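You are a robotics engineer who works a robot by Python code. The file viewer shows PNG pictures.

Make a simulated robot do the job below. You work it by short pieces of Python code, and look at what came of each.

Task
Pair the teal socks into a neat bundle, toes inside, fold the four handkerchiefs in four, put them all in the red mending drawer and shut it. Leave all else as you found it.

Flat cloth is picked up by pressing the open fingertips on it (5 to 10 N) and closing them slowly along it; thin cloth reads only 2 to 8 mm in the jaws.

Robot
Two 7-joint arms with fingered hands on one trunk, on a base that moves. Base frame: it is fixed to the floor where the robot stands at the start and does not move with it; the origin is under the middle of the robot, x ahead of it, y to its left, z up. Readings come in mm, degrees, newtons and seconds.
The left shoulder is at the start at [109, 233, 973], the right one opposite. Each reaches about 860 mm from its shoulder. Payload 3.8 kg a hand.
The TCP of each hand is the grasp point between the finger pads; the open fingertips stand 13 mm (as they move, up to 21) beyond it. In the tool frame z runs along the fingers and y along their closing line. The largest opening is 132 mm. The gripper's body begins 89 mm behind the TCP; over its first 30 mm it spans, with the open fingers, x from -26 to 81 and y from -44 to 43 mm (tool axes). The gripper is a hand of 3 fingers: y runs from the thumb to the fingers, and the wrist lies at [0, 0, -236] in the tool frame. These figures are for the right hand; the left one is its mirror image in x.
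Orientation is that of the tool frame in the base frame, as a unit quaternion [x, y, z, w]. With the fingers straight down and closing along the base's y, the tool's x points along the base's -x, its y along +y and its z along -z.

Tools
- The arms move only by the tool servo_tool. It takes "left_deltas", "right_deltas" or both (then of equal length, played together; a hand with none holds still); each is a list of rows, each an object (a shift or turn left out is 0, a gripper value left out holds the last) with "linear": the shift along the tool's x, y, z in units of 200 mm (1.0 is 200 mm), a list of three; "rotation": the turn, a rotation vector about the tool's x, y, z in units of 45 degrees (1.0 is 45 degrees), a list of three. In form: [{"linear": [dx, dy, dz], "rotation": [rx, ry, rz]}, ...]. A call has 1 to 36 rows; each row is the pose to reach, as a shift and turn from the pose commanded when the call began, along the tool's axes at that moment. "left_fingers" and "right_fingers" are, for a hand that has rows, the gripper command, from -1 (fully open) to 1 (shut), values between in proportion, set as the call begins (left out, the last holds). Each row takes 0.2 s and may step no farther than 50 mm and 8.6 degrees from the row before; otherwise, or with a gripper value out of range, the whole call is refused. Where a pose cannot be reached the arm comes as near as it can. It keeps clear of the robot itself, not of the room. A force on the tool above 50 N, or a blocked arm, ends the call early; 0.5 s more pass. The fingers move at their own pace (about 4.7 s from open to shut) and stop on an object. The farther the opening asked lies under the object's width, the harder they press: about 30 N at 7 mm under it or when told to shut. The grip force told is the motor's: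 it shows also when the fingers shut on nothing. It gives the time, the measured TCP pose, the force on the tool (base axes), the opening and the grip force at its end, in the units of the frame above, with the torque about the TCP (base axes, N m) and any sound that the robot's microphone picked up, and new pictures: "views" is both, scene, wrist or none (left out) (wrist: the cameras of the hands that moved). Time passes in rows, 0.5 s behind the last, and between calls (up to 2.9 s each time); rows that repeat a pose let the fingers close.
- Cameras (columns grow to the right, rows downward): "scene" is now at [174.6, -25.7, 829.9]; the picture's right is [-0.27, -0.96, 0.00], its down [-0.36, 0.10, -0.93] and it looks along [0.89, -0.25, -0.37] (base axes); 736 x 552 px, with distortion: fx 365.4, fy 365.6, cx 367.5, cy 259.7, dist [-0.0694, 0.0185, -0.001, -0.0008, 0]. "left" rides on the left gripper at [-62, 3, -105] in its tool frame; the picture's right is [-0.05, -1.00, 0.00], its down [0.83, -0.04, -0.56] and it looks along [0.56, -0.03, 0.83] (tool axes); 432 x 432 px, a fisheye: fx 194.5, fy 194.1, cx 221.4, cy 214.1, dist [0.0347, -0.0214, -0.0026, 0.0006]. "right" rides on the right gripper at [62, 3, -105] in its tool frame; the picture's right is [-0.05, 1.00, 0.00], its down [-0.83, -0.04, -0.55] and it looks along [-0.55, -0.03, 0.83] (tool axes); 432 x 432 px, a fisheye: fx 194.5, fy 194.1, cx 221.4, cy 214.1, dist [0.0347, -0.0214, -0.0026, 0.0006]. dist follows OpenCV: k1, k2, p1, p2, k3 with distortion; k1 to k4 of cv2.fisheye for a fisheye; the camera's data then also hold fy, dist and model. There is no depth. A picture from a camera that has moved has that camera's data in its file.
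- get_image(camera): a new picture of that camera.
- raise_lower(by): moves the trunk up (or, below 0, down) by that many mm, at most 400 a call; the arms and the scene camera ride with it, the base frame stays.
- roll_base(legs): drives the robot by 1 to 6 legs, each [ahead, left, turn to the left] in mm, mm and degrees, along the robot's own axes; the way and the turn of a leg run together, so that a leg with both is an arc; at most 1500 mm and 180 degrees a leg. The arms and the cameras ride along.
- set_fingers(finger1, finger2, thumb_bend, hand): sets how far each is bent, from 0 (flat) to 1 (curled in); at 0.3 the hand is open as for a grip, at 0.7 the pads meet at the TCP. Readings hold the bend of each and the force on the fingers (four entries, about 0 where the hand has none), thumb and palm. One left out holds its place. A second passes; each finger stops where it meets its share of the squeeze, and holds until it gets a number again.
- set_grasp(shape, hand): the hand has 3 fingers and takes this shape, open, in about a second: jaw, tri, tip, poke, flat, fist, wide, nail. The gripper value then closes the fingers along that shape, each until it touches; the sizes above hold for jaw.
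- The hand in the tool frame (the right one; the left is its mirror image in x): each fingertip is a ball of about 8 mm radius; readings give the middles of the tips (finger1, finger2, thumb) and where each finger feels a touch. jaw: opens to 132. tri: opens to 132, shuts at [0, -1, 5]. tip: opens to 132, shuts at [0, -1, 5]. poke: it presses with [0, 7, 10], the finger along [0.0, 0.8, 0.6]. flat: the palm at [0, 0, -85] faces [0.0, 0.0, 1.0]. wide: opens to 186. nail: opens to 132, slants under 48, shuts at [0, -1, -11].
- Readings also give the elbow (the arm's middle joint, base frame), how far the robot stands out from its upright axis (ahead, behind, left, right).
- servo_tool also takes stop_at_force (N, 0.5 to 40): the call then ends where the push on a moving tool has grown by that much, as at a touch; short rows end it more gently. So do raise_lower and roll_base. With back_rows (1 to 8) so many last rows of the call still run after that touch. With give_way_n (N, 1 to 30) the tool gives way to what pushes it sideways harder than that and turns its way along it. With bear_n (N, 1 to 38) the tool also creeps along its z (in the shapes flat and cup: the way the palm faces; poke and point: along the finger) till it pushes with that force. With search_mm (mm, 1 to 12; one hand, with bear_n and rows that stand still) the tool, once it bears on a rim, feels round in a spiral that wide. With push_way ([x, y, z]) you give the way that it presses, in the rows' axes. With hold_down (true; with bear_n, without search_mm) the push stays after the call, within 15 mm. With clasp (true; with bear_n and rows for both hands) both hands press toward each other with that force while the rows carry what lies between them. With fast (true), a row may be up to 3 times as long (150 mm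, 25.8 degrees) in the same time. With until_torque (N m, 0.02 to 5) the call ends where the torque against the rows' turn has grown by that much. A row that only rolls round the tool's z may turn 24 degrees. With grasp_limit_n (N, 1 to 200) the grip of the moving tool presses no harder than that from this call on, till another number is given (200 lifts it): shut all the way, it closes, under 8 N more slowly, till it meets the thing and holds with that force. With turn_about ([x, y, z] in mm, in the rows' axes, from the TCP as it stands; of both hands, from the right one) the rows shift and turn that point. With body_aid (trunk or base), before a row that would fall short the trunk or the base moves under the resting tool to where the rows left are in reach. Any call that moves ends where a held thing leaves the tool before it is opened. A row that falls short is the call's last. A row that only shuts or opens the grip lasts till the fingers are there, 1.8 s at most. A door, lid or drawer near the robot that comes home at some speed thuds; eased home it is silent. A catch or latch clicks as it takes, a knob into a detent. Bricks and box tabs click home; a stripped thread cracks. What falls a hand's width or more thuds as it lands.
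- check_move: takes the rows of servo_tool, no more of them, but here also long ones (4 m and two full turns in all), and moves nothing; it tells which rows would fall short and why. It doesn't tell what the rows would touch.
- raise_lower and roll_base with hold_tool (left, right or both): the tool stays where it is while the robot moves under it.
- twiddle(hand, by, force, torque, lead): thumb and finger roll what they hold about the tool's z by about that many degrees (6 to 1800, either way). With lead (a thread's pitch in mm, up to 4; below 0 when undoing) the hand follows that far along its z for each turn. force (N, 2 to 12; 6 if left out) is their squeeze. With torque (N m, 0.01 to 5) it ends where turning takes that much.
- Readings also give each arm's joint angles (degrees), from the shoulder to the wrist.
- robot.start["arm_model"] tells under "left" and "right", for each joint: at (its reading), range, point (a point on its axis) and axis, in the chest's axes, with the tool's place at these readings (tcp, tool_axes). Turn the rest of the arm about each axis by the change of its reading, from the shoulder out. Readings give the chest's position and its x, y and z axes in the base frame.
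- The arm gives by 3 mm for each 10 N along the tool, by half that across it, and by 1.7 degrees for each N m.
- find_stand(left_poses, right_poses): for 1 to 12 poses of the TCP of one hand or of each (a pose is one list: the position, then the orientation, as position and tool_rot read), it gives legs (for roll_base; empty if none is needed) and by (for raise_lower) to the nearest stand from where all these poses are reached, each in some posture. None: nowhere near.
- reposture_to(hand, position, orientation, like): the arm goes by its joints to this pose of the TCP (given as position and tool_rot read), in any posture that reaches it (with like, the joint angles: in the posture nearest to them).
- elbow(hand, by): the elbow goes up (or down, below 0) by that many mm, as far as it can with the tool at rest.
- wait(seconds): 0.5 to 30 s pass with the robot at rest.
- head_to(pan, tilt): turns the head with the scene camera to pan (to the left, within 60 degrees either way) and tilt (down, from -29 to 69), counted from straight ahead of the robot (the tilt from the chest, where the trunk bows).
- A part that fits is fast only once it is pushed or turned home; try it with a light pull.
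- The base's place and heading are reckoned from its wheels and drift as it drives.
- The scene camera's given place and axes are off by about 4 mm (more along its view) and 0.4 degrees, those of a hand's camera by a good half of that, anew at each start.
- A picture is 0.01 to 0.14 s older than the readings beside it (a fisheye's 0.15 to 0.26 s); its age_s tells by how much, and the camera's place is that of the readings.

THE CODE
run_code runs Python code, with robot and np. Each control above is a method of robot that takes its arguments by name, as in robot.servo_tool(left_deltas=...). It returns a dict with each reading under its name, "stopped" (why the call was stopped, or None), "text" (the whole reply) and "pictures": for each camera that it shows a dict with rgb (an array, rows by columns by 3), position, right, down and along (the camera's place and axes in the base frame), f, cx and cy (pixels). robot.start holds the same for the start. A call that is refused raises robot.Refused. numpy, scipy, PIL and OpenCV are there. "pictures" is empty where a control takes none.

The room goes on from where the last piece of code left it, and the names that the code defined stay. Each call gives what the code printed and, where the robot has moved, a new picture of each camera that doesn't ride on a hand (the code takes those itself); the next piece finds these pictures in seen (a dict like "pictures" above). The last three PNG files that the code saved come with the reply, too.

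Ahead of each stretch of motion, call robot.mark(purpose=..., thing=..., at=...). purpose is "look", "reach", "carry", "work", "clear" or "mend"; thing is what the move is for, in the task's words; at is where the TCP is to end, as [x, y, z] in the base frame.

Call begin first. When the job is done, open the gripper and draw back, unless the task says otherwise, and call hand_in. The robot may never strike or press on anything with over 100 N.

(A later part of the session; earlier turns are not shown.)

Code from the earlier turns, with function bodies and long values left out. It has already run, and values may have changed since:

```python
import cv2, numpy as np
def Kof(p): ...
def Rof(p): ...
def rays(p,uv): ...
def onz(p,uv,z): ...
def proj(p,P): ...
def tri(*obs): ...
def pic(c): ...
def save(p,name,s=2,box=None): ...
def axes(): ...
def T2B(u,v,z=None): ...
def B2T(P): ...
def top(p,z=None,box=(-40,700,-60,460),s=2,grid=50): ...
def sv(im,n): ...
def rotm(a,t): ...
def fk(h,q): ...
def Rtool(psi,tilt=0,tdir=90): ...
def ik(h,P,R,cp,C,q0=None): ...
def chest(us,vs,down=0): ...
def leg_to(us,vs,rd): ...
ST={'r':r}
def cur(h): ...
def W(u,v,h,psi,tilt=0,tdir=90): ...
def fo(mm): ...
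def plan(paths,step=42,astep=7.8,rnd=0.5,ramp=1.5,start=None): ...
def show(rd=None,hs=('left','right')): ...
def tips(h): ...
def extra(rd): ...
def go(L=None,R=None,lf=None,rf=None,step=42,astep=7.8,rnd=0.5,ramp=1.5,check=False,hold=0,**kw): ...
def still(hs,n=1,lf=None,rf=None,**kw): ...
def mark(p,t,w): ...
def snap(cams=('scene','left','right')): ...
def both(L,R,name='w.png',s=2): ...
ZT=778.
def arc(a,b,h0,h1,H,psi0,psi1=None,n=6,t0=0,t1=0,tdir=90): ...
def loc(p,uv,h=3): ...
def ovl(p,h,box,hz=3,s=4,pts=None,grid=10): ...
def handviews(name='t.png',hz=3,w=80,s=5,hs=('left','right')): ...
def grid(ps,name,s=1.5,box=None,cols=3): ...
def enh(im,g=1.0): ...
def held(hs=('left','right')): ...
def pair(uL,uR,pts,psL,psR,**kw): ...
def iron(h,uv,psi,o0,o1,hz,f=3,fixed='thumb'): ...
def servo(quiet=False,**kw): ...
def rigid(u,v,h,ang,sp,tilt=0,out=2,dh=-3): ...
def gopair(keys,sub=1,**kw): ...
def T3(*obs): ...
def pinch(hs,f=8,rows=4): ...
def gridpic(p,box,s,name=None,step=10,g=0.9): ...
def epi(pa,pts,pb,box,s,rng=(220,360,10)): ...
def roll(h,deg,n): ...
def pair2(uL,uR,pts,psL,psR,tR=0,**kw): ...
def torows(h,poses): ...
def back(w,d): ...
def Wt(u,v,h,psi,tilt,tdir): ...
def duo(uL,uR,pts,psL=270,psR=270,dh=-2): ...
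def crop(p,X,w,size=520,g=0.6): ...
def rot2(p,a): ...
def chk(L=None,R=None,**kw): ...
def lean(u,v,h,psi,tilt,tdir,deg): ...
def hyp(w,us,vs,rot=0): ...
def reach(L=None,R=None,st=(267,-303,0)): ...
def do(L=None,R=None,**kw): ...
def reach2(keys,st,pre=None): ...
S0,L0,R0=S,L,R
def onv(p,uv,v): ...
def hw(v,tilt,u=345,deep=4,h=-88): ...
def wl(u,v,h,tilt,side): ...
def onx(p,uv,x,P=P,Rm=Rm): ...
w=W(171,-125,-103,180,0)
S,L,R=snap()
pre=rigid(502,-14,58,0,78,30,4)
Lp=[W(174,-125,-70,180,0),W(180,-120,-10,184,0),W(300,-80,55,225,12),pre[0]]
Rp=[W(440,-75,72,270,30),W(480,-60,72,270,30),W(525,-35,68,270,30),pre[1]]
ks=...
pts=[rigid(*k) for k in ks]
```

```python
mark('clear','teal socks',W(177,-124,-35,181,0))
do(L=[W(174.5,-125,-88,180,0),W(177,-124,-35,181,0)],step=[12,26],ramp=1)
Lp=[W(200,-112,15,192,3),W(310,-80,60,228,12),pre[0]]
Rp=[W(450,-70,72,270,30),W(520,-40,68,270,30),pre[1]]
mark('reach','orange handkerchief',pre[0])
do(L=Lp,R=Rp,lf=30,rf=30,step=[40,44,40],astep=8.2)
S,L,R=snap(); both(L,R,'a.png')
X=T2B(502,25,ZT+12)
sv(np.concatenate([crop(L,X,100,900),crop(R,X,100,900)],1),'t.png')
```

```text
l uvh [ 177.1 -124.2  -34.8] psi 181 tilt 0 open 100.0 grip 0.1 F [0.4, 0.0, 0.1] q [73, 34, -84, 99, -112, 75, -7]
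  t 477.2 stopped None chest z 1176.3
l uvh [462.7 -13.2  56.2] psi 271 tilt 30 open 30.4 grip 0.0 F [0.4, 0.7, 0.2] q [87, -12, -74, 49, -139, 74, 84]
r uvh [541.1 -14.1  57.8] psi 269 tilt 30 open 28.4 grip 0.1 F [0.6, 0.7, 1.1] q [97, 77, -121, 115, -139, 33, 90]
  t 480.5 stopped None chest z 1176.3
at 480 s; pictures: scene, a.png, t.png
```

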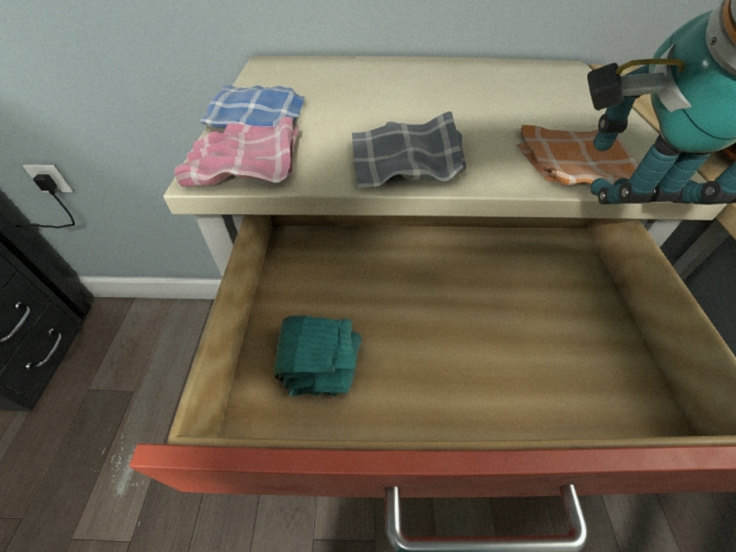

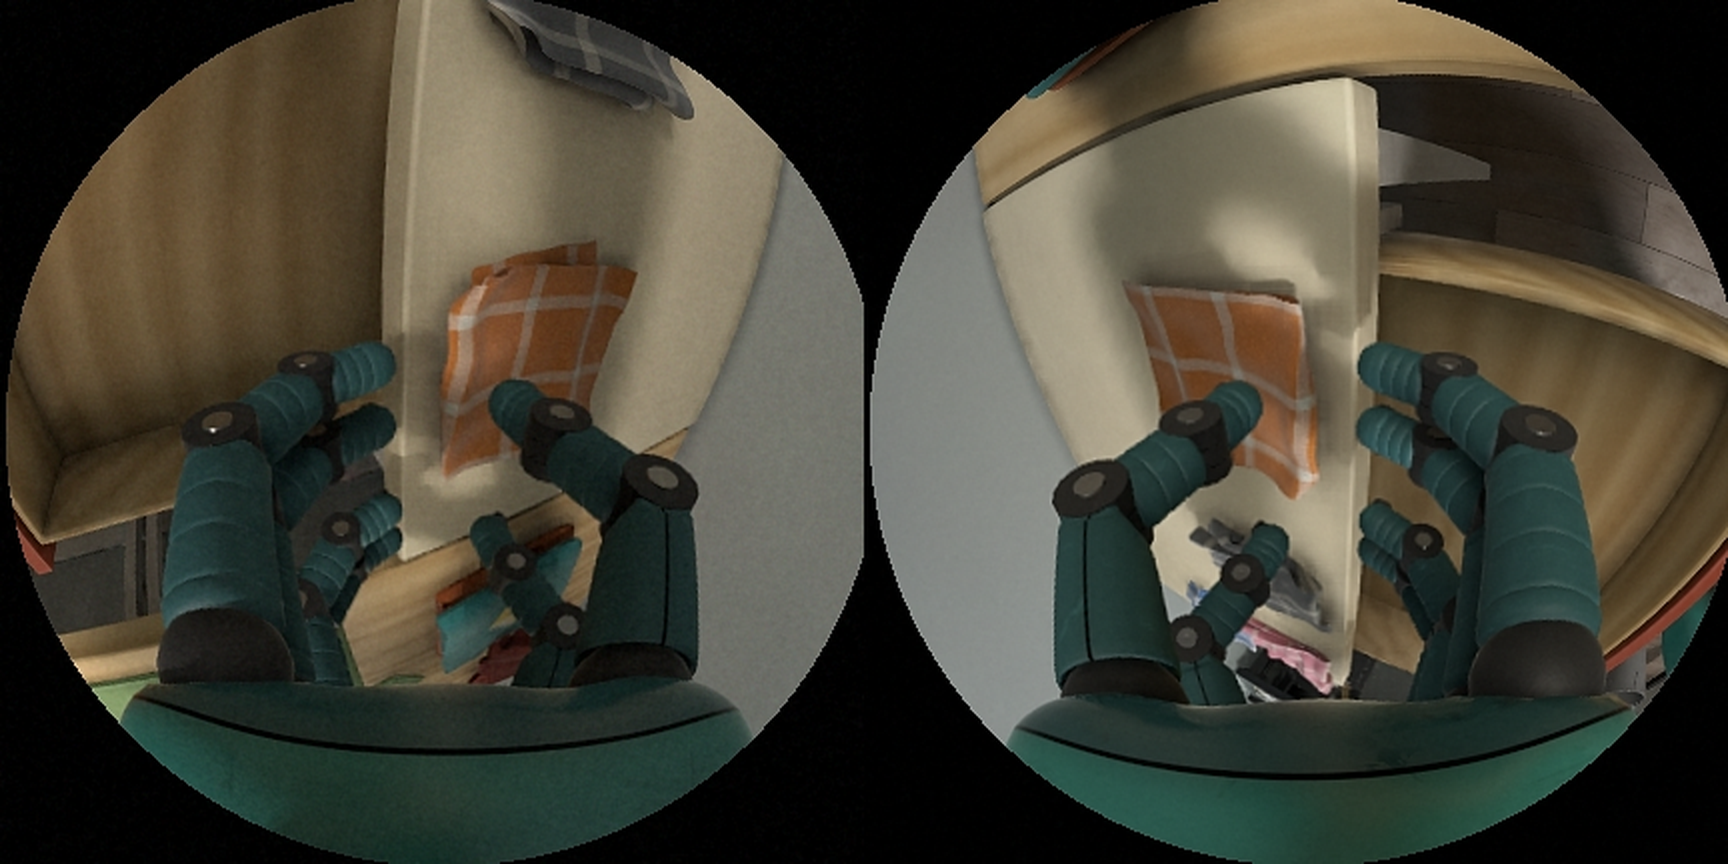

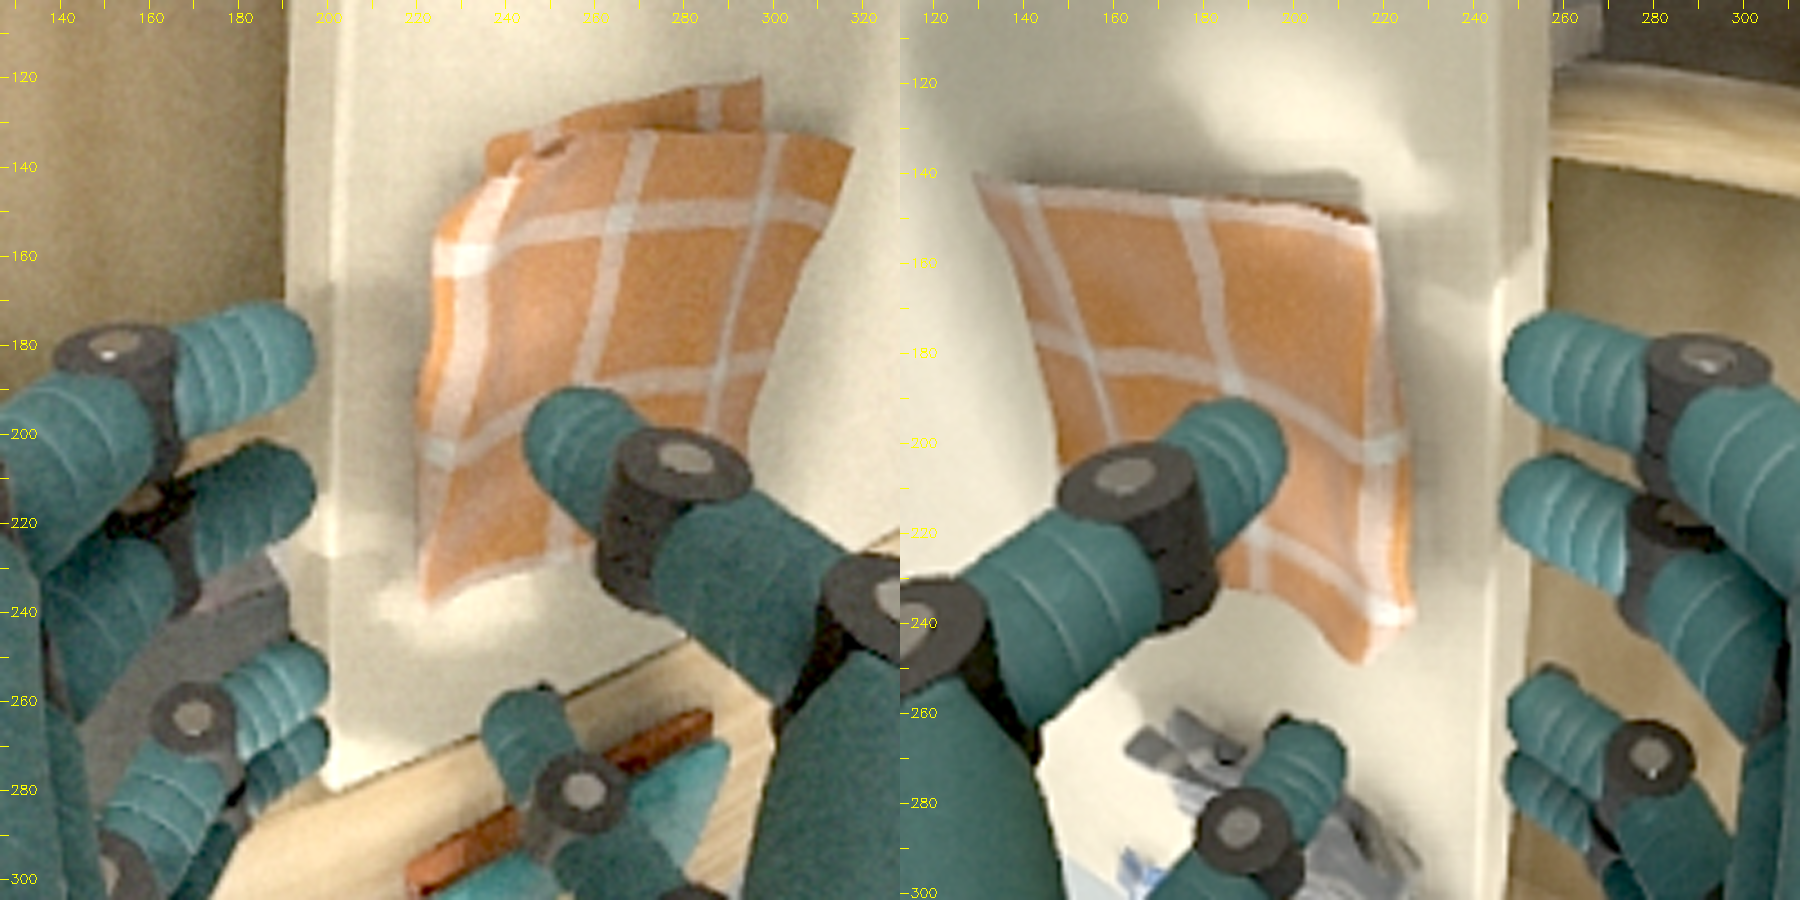

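```python
for nm,l_,r_ in (('front1',(223.5,160),(226.5,238)),('front2',(220,203),(225.5,199.5)),('corner',(222,238),(217.5,150)),('top1',(233,161),(219,237)),('top2',(226,204),(218.5,201.5)),('x1',(265,152),(192,221)),('x2',(258,189),(186,187)),('lcorner',(243,138),(215,249))):
    print(nm,T3((L,l_),(R,r_)))
print('edge L',loc(L,(201,150),0),loc(L,(201,230),0),'R',loc(R,(246,180),0),loc(R,(246,260),0))
```

```text
front1 (array([454.6,  15.4,   9.5]), [0.7, 0.7])
front2 (array([502.8,  17.7,   4.3]), [1.7, 1.7])
corner (array([553.8,  23.4,   4.5]), [2.6, 2.6])
top1 (array([455.4,  23.3,  12.5]), [0.6, 0.6])
top2 (array([502.1,  22.3,   9.2]), [1.2, 1.2])
x1 (array([454.7,  69.5,   2. ]), [0.4, 0.4])
x2 (array([501.8,  72.8,  -2. ]), [1.0, 1.0])
lcorner (array([434.5,  29.2,  14.8]), [0.5, 0.5])
edge L [[447.   -0.6]] [[536.5   1. ]] R [[527.5  -4.5]] [[416.1  -6.2]]
at 480 s; pictures: none, as the robot has not moved
```

```python
for t in (0,5,10,15,20):
    for out in (4,8):
        a=rigid(497,30,45,0,77,t,out); b=rigid(497,32,20,0,77,t,out)
        print(t,out,chk(L=[a[0],b[0]],R=[a[1],b[1]],step=[26,14]))
```

```text
0 4 left hand would fall short: row 3, 4, 5, 6, 7, 8 (row 3: joint 2 at its end (1 is at the shoulder); short by 4.0 mm and 3.0 degrees; the last pose is in reach with the tr
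0 8 left hand would fall short: row 4, 5, 6, 7, 8 (row 4: joint 2 at its end (1 is at the shoulder); short by 12.0 mm and 8.0 degrees; the last pose is in reach with the trun
5 4 left hand would fall short: row 3, 4, 5, 6, 7 (row 3: joint 2 at its end (1 is at the shoulder); short by 7.0 mm and 4.0 degrees; the last pose is in reach with the trunk
5 8 left hand would fall short: row 3, 4, 5, 6, 7 (row 3: joint 2 at its end (1 is at the shoulder); short by 4.0 mm and 2.0 degrees; the last pose is in reach with the trunk
10 4 left hand would fall short: row 3, 4, 5, 6 (row 3: joint 2 at its end (1 is at the shoulder); short by 13.0 mm and 6.0 degrees; the last pose is in reach with the trunk m
10 8 left hand would fall short: row 3, 4, 5, 6 (row 3: joint 2 at its end (1 is at the shoulder); short by 8.0 mm and 3.0 degrees; the last pose is in reach with the trunk mo
15 4 left hand would fall short: row 3, 4, 5, 6 (row 3: joint 2 at its end (1 is at the shoulder); short by 12.0 mm and 4.0 degrees; the last pose is in reach with the trunk m
15 8 left hand would fall short: row 3, 4, 5, 6 (row 3: joint 2 at its end (1 is at the shoulder); short by 6.0 mm and 2.0 degrees; the last pose is in reach with the trunk mo
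20 4 left hand would fall short: row 3, 4, 5, 6 (row 3: joint 2 at its end (1 is at the shoulder); short by 7.0 mm and 2.0 degrees; the last pose is in reach with the trunk mo
20 8 left hand would fall short: row 4, 5, 6 (row 4: joint 2 at its end (1 is at the shoulder); short by 5.0 mm and 0.0 degrees; the last pose is in reach with the trunk moved
at 480 s; pictures: scene
```

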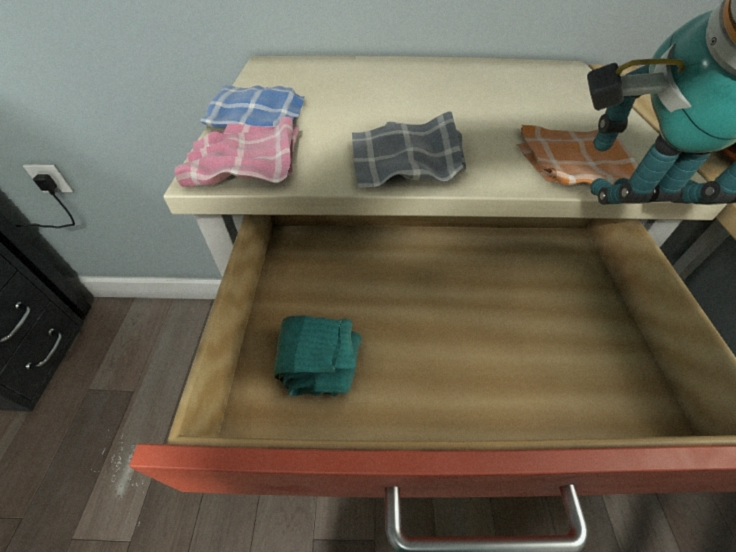

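```python
def thumbw(side,u,v,h,w,tilt,out=4):
    """pose that puts the middle of the thumb tip at u,v,h with the opening w"""
    Rm=rigid(0,0,0,0,0,tilt,out)[0 if side=='left' else 1][1]
    return (T2B(u,v,ZT+h)-Rm@np.array([0,-(w/2+8.5),4.5]),Rm)
print('L apex',loc(L,(222.5,165),14),'R apex',loc(R,(222,175),12),loc(R,(222,175),15))
th=42; wo=62
hov=[thumbw('left',458,46,24,wo,th),thumbw('right',535,47,26,wo,th)]
dn=[thumbw('left',458,46,13,wo,th),thumbw('right',535,47,15,wo,th)]
dr=[thumbw('left',458,4,13,wo,th),thumbw('right',535,2,15,wo,th)]
for w in hov+dn+dr: print(B2T(w[0])-[0,0,ZT])
print(chk(L=[hov[0],dn[0],dr[0]],R=[hov[1],dn[1],dr[1]],step=[20,10,10]))
go(L=[dn[0]],R=[dn[1]],check=True,step=20);
```

```text
L apex [[457.1  12.8]] R apex [[534.6  13. ]] [[536.3  11.1]]
[458.7  13.6   0.9]
[534.3  14.6   2.9]
[458.7  13.6 -10.1]
[534.3  14.6  -8.1]
[458.7 -28.4 -10.1]
[534.3 -30.4  -8.1]
every row is in reach
6 rows: every row is in reach
left fingertips at the last pose, as now bent (base frame): [[545.0, -311.0, 748.0], [551.0, -334.0, 750.0], [581.0, -312.0, 781.0]]
right fingertips at the last pose, as now bent (base frame): [[573.0, -404.0, 751.0], [566.0, -381.0, 752.0], [603.0, -385.0, 784.0]]
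at 480 s; pictures: scene
```

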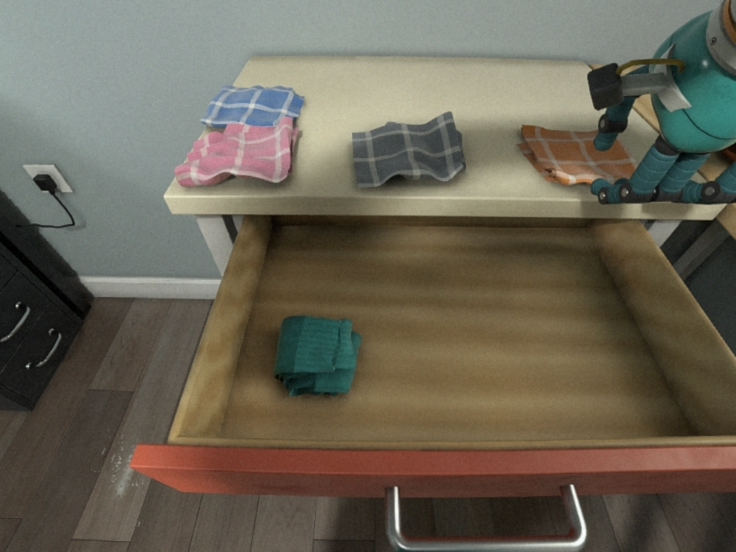

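```python
hov=[thumbw('left',458,44,22,wo,th),thumbw('right',535,41,24,wo,th)]
mid=[thumbw('left',459,30,46,wo,39),thumbw('right',536,28,48,wo,39)]
mark('reach','orange handkerchief',hov[0])
do(L=[mid[0],hov[0]],R=[mid[1],hov[1]],lf=wo,rf=wo,step=[11,11])
S,L,R=snap(); both(L,R,'a.png')
print(tips('left'),tips('right'))
```

```text
l uvh [458.3  12.   -0.8] psi 272 tilt 42 open 61.5 grip 0.1 F [1.1, 0.5, 0.1] q [84, -17, -91, 39, -146, 61, 96]
r uvh [534.3   9.    2.3] psi 268 tilt 42 open 61.8 grip 0.1 F [0.6, 1.0, 1.3] q [57, 72, -82, 110, -163, 42, 91]
  t 482.5 stopped None chest z 1176.6
[[447.2 -12.2 -31.2]
 [471.5 -14.1 -29.1]
 [457.9  44.2  23.6]] [[545.1 -15.9 -27.7]
 [521.4 -16.8 -28.2]
 [535.2  42.3  24.9]]
at 482 s; pictures: scene, a.png
```

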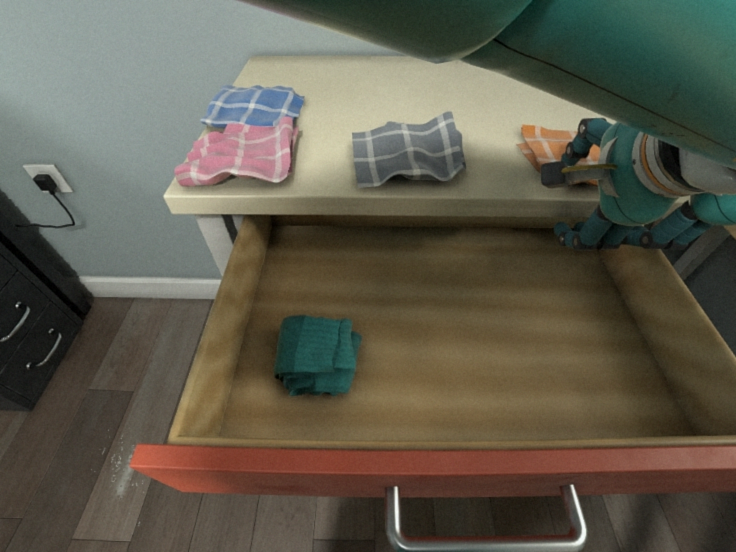

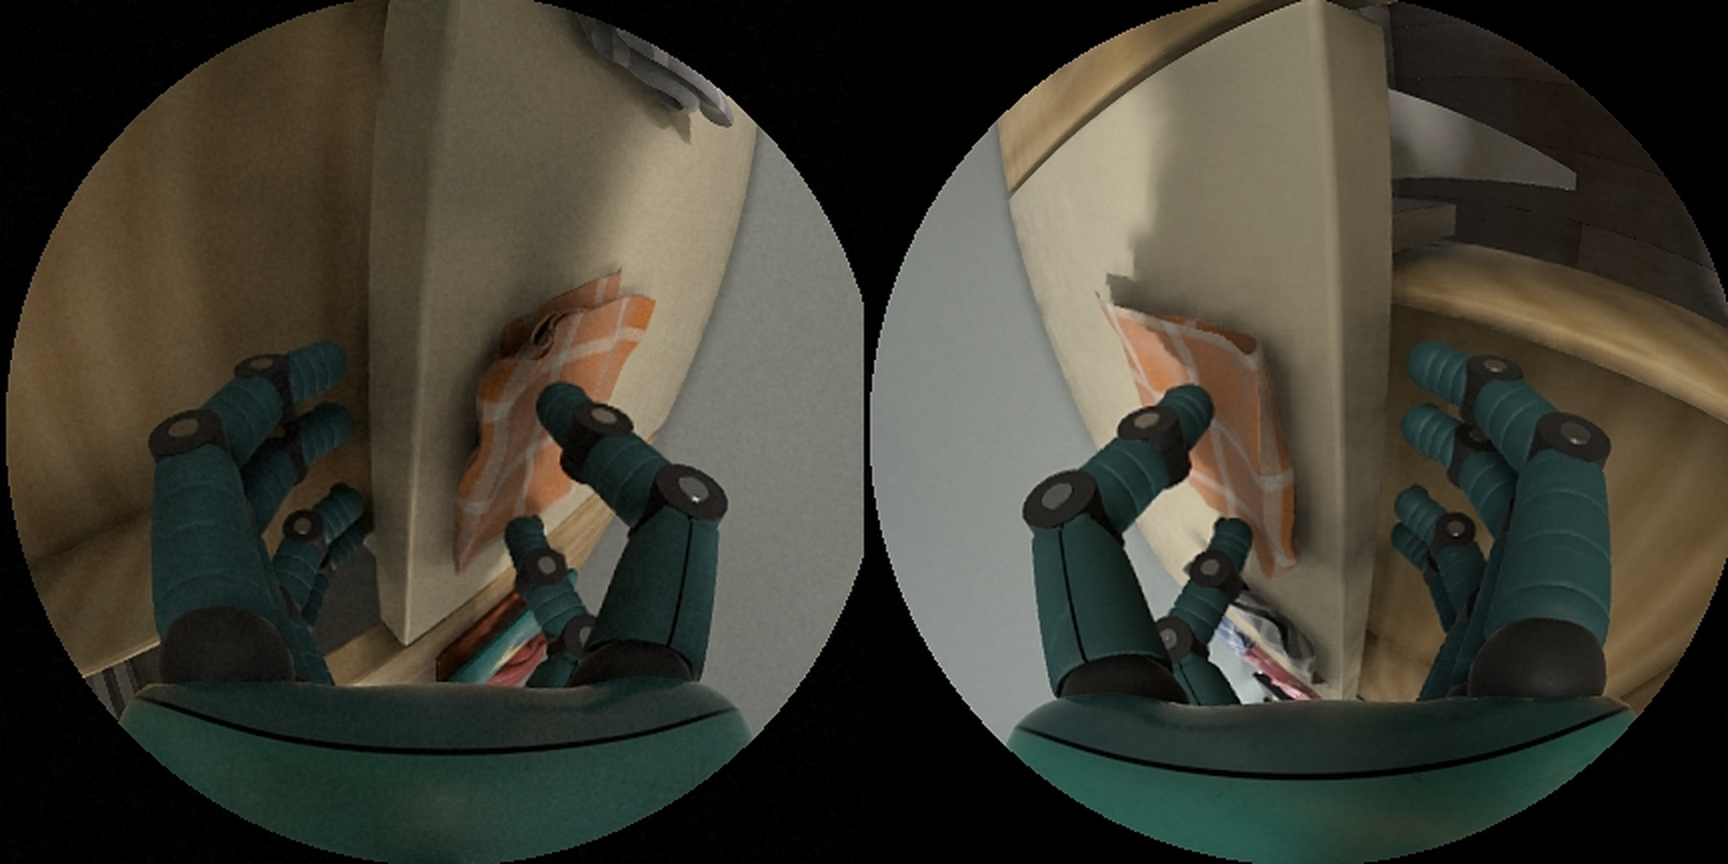

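```python
def shifts(h,ds):
    P,Rm=cur(h); return torows(h,[(P+T2B(d[0],d[1],d[2])-T2B(0,0,0),Rm) for d in ds])
pw=[0,float(np.sin(np.radians(th))),float(np.cos(np.radians(th)))]
ds=[(0,0,-4),(0,0,-7),(0,0,-7),(0,0,-7),(0,0,-7),(0,-4,-7),(0,-10,-7),(0,-16,-7)]
La,Ra=L,R
mark('work','orange handkerchief',thumbw('left',458,4,13,wo,th))
servo(left_deltas=shifts('left',ds),right_deltas=shifts('right',ds),bear_n=4,push_way=pw)
S,L,R=snap(); grid([La,Ra,L,R],'a.png',3,box=(100,110,350,310),cols=2)
print(tips('left'),tips('right'),ST['r']['left_finger forces'],ST['r']['right_finger forces'])
```

```text
l uvh [458.8  -4.  -13.9] psi 272 tilt 43 open 63.2 grip 0.0 F [1.8, 0.9, 4.2] q [83, -18, -92, 41, -148, 62, 99]
r uvh [534.5  -7.6  -7.7] psi 269 tilt 42 open 61.8 grip 0.0 F [0.6, 1.0, 0.9] q [48, 72, -73, 111, -165, 44, 86]
  t 484.6 stopped None chest z 1176.8
[[447.7 -28.  -44.4]
 [472.  -29.9 -42.4]
 [458.   30.   11.6]] [[545.4 -32.5 -37.7]
 [521.7 -33.4 -38.2]
 [535.3  25.7  14.8]] [0.0, 0.1, 0.1, 0.0, 0.0, 0.0] [0.0, 0.1, 0.1, 0.0, 0.1, 0.0]
at 485 s; pictures: scene, a.png
```

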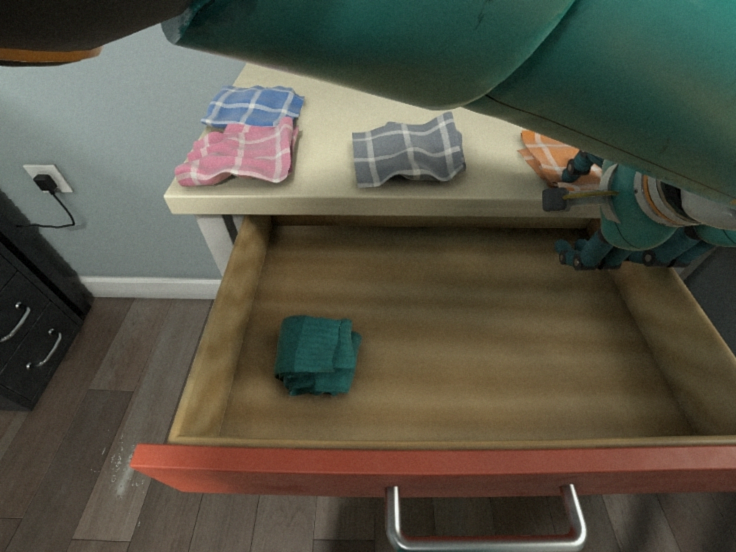

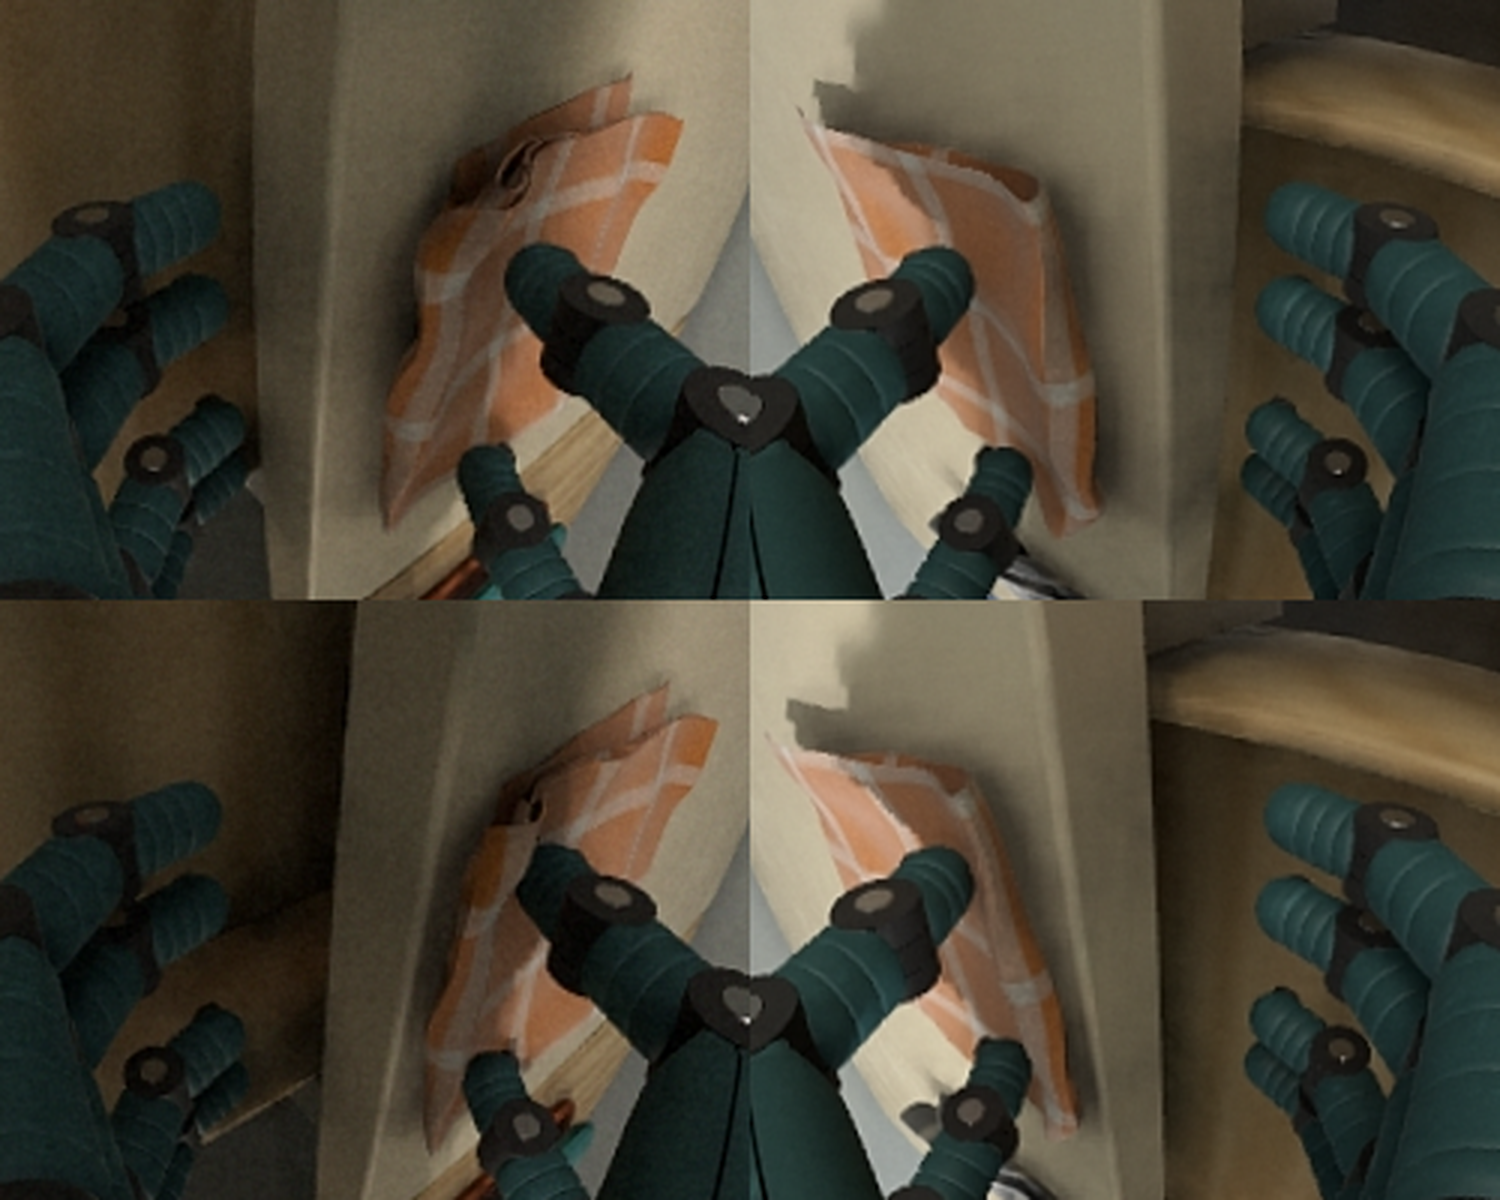

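```python
X=T2B(497,15,ZT+8)
sv(np.concatenate([crop(L,X,90,900),crop(R,X,90,900)],1),'t.png')
sv(np.concatenate([ovl(S0,None,(400,600,-30,160),8,4),ovl(S,None,(400,600,-30,160),8,4)],1),'s.png')
# table top in the right hand's frame: the front face's top and bottom edges
def onvv(p,uv,v): return np.round(onv(p,uv,v),1)
for v in (-6,-3,0): print(v,'R top',onvv(R,(207.5,180),v),onvv(Ra,(236,180),v),'bottom',onvv(R,(234,180),v),onvv(Ra,(262.5,180),v))
```

```text
-6 R top [554.5  -6.    1.4] [557.2  -6.    7.2] bottom [544.8  -6.  -21.2] [546.3  -6.  -18.9]
-3 R top [552.5  -3.   -1.3] [554.8  -3.    3.5] bottom [542.4  -3.  -24.8] [543.3  -3.  -24. ]
0 R top [550.5   0.   -4. ] [552.3  -0.   -0.2] bottom [540.    0.  -28.4] [540.2  -0.  -29.1]
at 485 s; pictures: t.png, s.png
```

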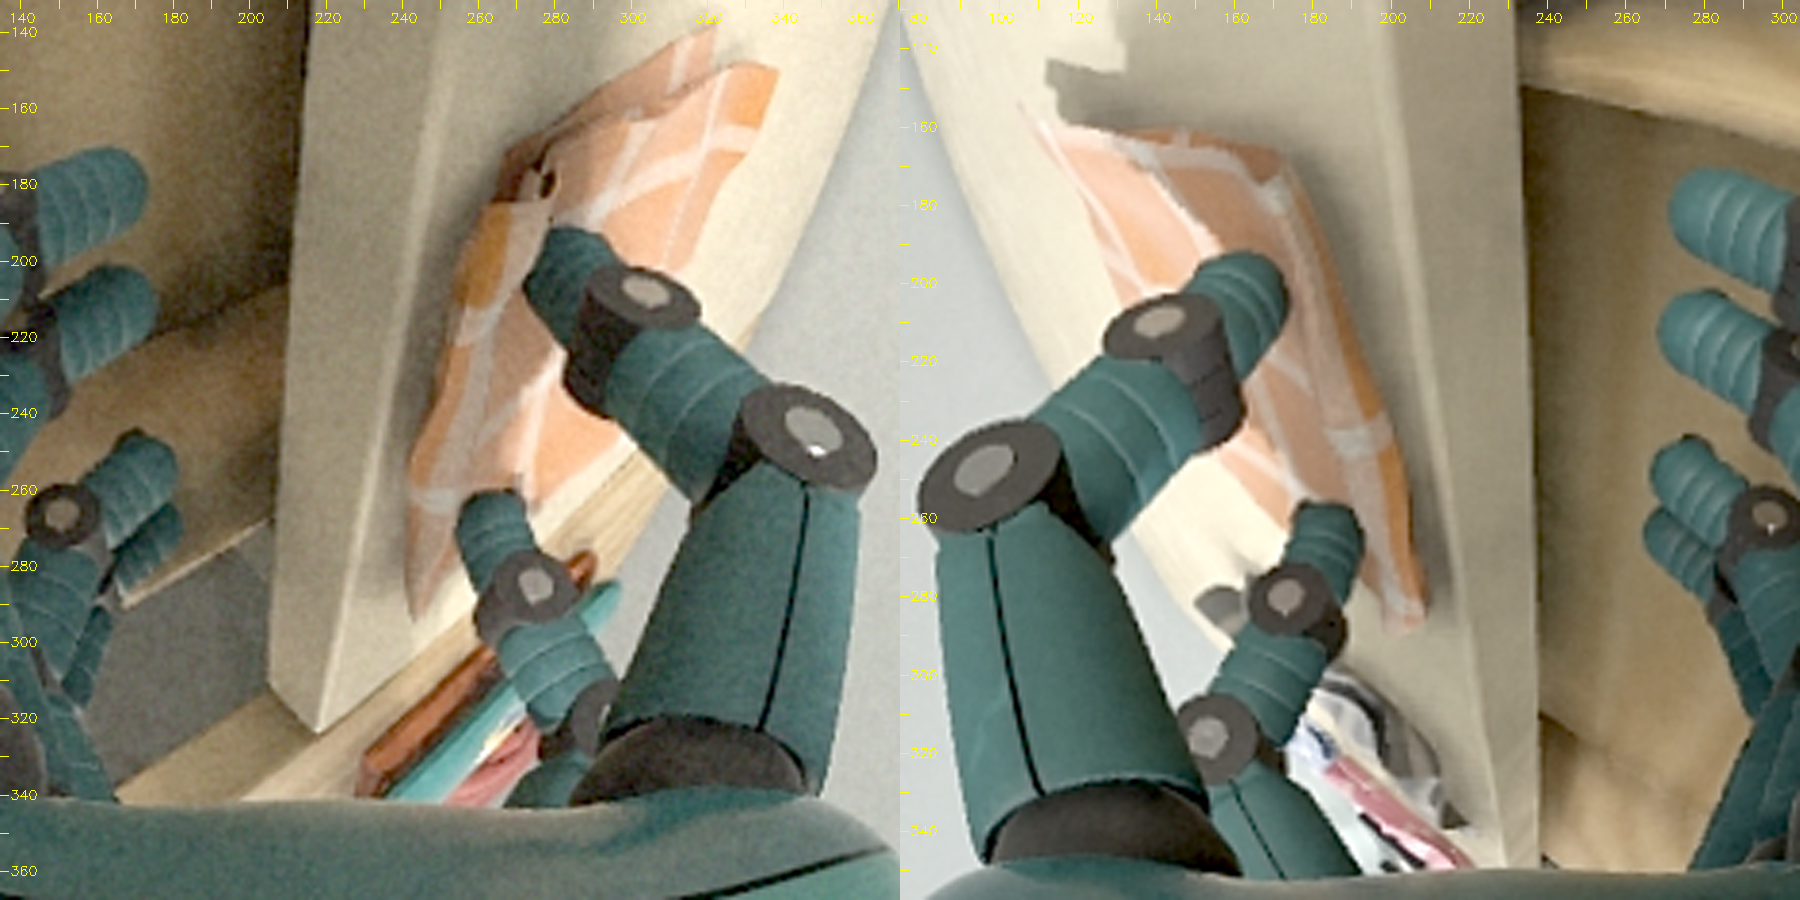

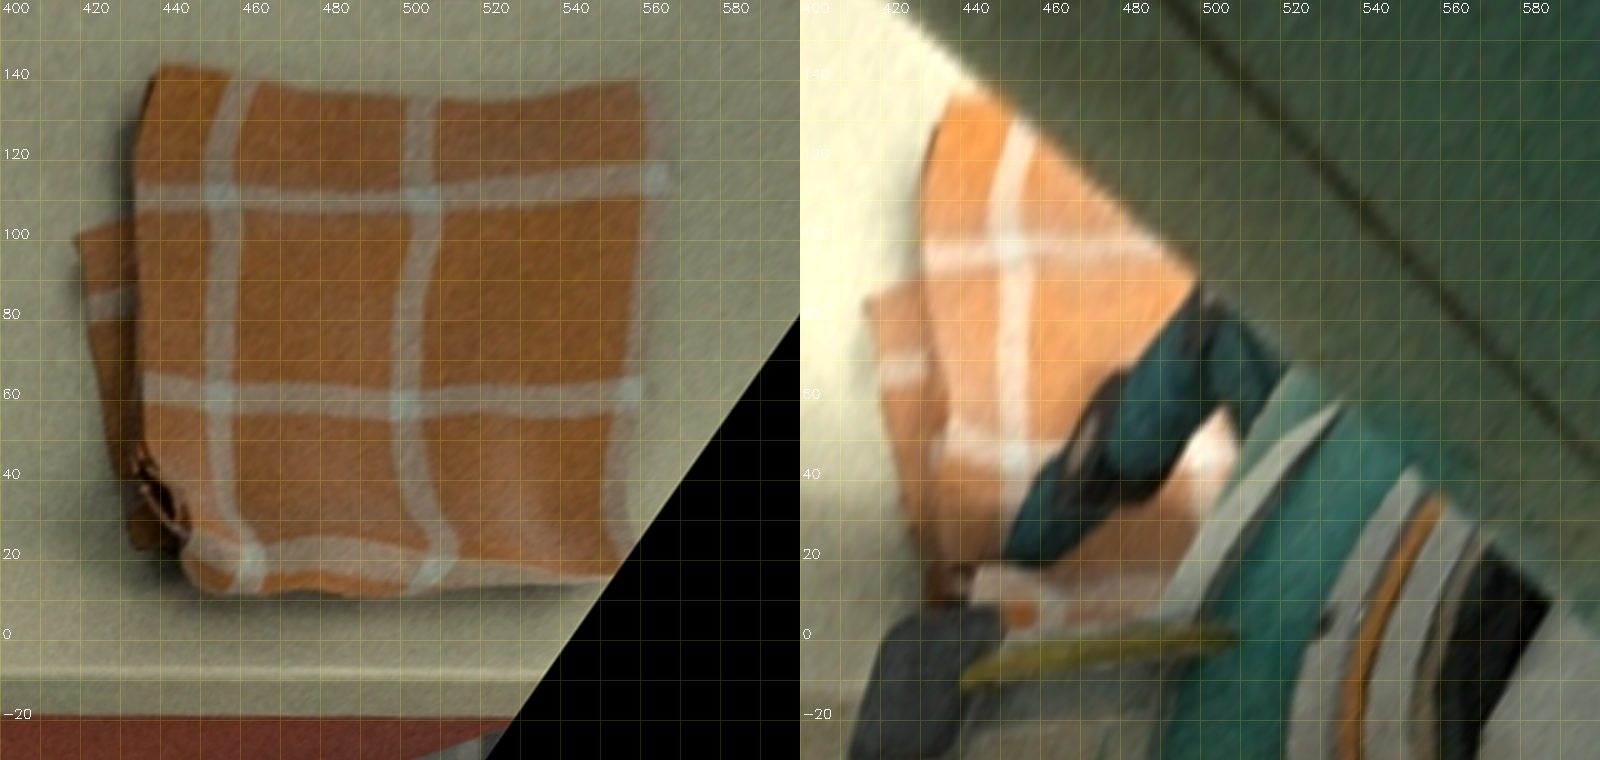

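```python
for h in (6,10,14): print(h,'R',loc(R,(175,168),h),loc(R,(186,200),h),loc(R,(198,235),h),'L',loc(L,(256,200),h),loc(L,(242,255),h),loc(L,(243,293),h))
print(T3((L,(243,293)),(R,(174,168))),T3((L,(242,260)),(R,(199,237))))
print(T3((Ra,(198,161)),(R,(174,168))))
print('edge R',loc(R,(203,150),0),loc(R,(212,240),0),'Ra',loc(Ra,(233,150),0),loc(Ra,(236,240),0))
```

```text
6 R [[558.5  16.6]] [[537.4  11.6]] [[510.1   6. ]] L [[448.6   5. ]] [[495.2   3.4]] [[573.9  23.2]]
10 R [[561.5  10.3]] [[541.8   5.6]] [[516.3   0.4]] L [[444.1  -1.2]] [[487.   -2.7]] [[559.6  15.6]]
14 R [[564.5   3.9]] [[546.2  -0.5]] [[522.6  -5.3]] L [[439.5  -7.4]] [[478.8  -8.8]] [[545.2   8. ]]
(array([559.8,  15.1,   9. ]), [1.1, 1.1]) (array([505.9,   7.6,   4.3]), [0.0, 0.0])
(array([551.8,  37.1,  -5.9]), [2.3, 2.3])
edge R [[571.   -3.7]] [[504.8  -1.2]] Ra [[569.7   1. ]] [[505.1   1.5]]
at 485 s; pictures: none, as the robot has not moved
```

```python
mark('mend','orange handkerchief',thumbw('right',535,39,11,wo,th))
servo(right_deltas=shifts('right',[(0,6,3),(0,13,2),(0,13.5,-2),(0,13.5,-5),(0,13.5,-6),(0,13.5,-6)]),bear_n=4.5,push_way=pw)
print(tips('right')[2],tips('left')[2])
if ST['r']['right_force'][2]>3.2:
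    dl=tips('left')[2][1]-4; dr_=tips('right')[2][1]-3
    fr=[0,0.1,0.3,0.52,0.74,0.92,1]
    mark('work','orange handkerchief',thumbw('left',458,4,11,wo,th))
    servo(left_deltas=shifts('left',[(0,-dl*f,0) for f in fr]),right_deltas=shifts('right',[(0,-dr_*f,0) for f in fr]),bear_n=4.5,push_way=pw)
S,L,R=snap(); both(L,R,'a.png')
print(tips('left'),tips('right'))
```

```text
r uvh [533.3   6.1 -12.7] psi 268 tilt 42 open 63.5 grip 0.0 F [0.5, 1.2, 5.3] q [48, 70, -72, 108, -164, 43, 85]
  t 486.3 stopped None chest z 1176.8
[533.4  39.4  13. ] [457.5  28.3  11.6]
l uvh [458.8 -28.8 -12.5] psi 272 tilt 43 open 60.9 grip 0.0 F [1.9, 0.8, 3.9] q [83, -16, -93, 49, -149, 67, 104]
r uvh [534.3 -29.1 -11.9] psi 269 tilt 42 open 61.5 grip 0.1 F [1.6, 1.3, 4.2] q [33, 69, -56, 114, -165, 47, 76]
  t 488.2 stopped None chest z 1176.7
[[447.7 -52.7 -43.1]
 [472.  -54.7 -41. ]
 [457.3   3.2  11.9]] [[545.2 -53.7 -42. ]
 [521.5 -54.7 -42.6]
 [534.3   3.2  11.1]]
at 488 s; pictures: scene, a.png
```

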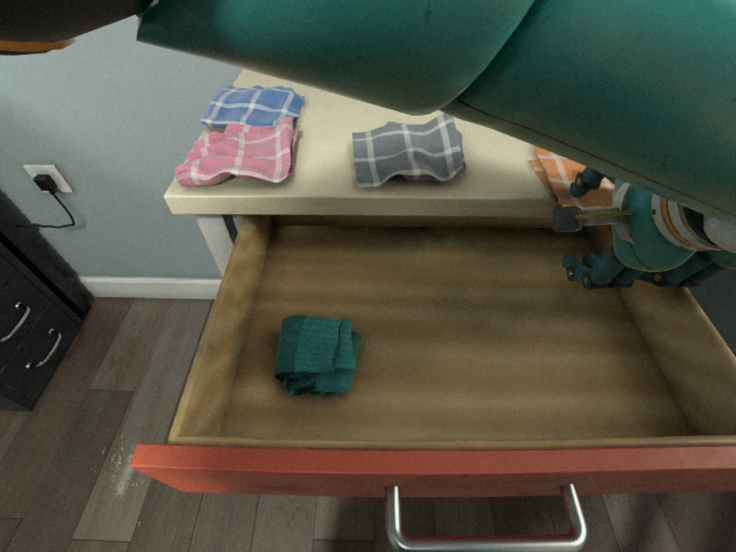

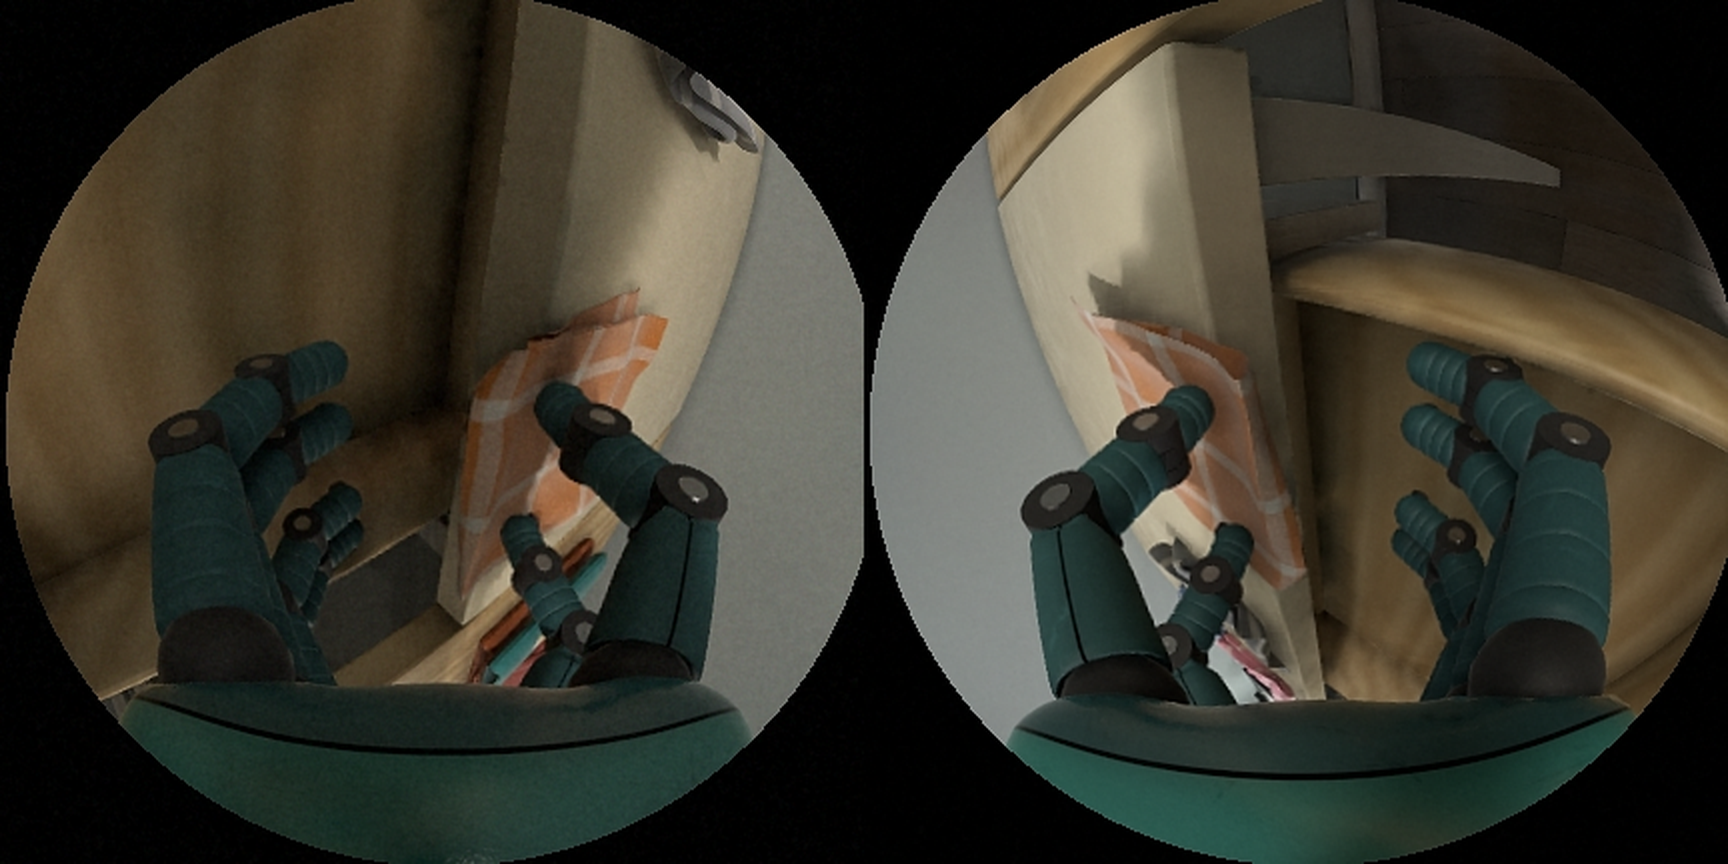

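```python
c,s=np.cos(np.radians(th)),np.sin(np.radians(th))
def edgepinch(w0,w1=24):
    k=(w0-w1)/2
    ds=[(0,(k*c+2)*f,k*s*g) for f,g in ((0.3,0.45),(0.68,0.85),(1,1.05),(1,1),(1,1))]
    servo(left_deltas=shifts('left',ds),right_deltas=shifts('right',ds),left_fingers=fo(w1),right_fingers=fo(w1))
    a=[pic('left'),pic('right')]; print(tips('left')[[0,2]],tips('right')[[0,2]])
    return a
mark('reach','orange handkerchief',W(458,-9,12,270,42))
a=edgepinch(61)
both(a[0],a[1],'a.png')
```

```text
l uvh [458.7 -12.4   0. ] psi 272 tilt 43 open 24.6 grip 0.0 F [2.1, 0.7, 4.2] q [86, -15, -95, 47, -144, 65, 103]
r uvh [533.2 -13.1   1. ] psi 269 tilt 42 open 23.2 grip 8.2 F [0.6, 0.1, 5.8] q [31, 67, -51, 113, -160, 48, 70]
  t 489.7 stopped None chest z 1177.3
[[447.5 -21.5 -15. ]
 [458.8   3.4  10.6]] [[544.5 -19.3  -9.9]
 [533.7   2.1  11.7]]
at 490 s; pictures: scene, a.png
```

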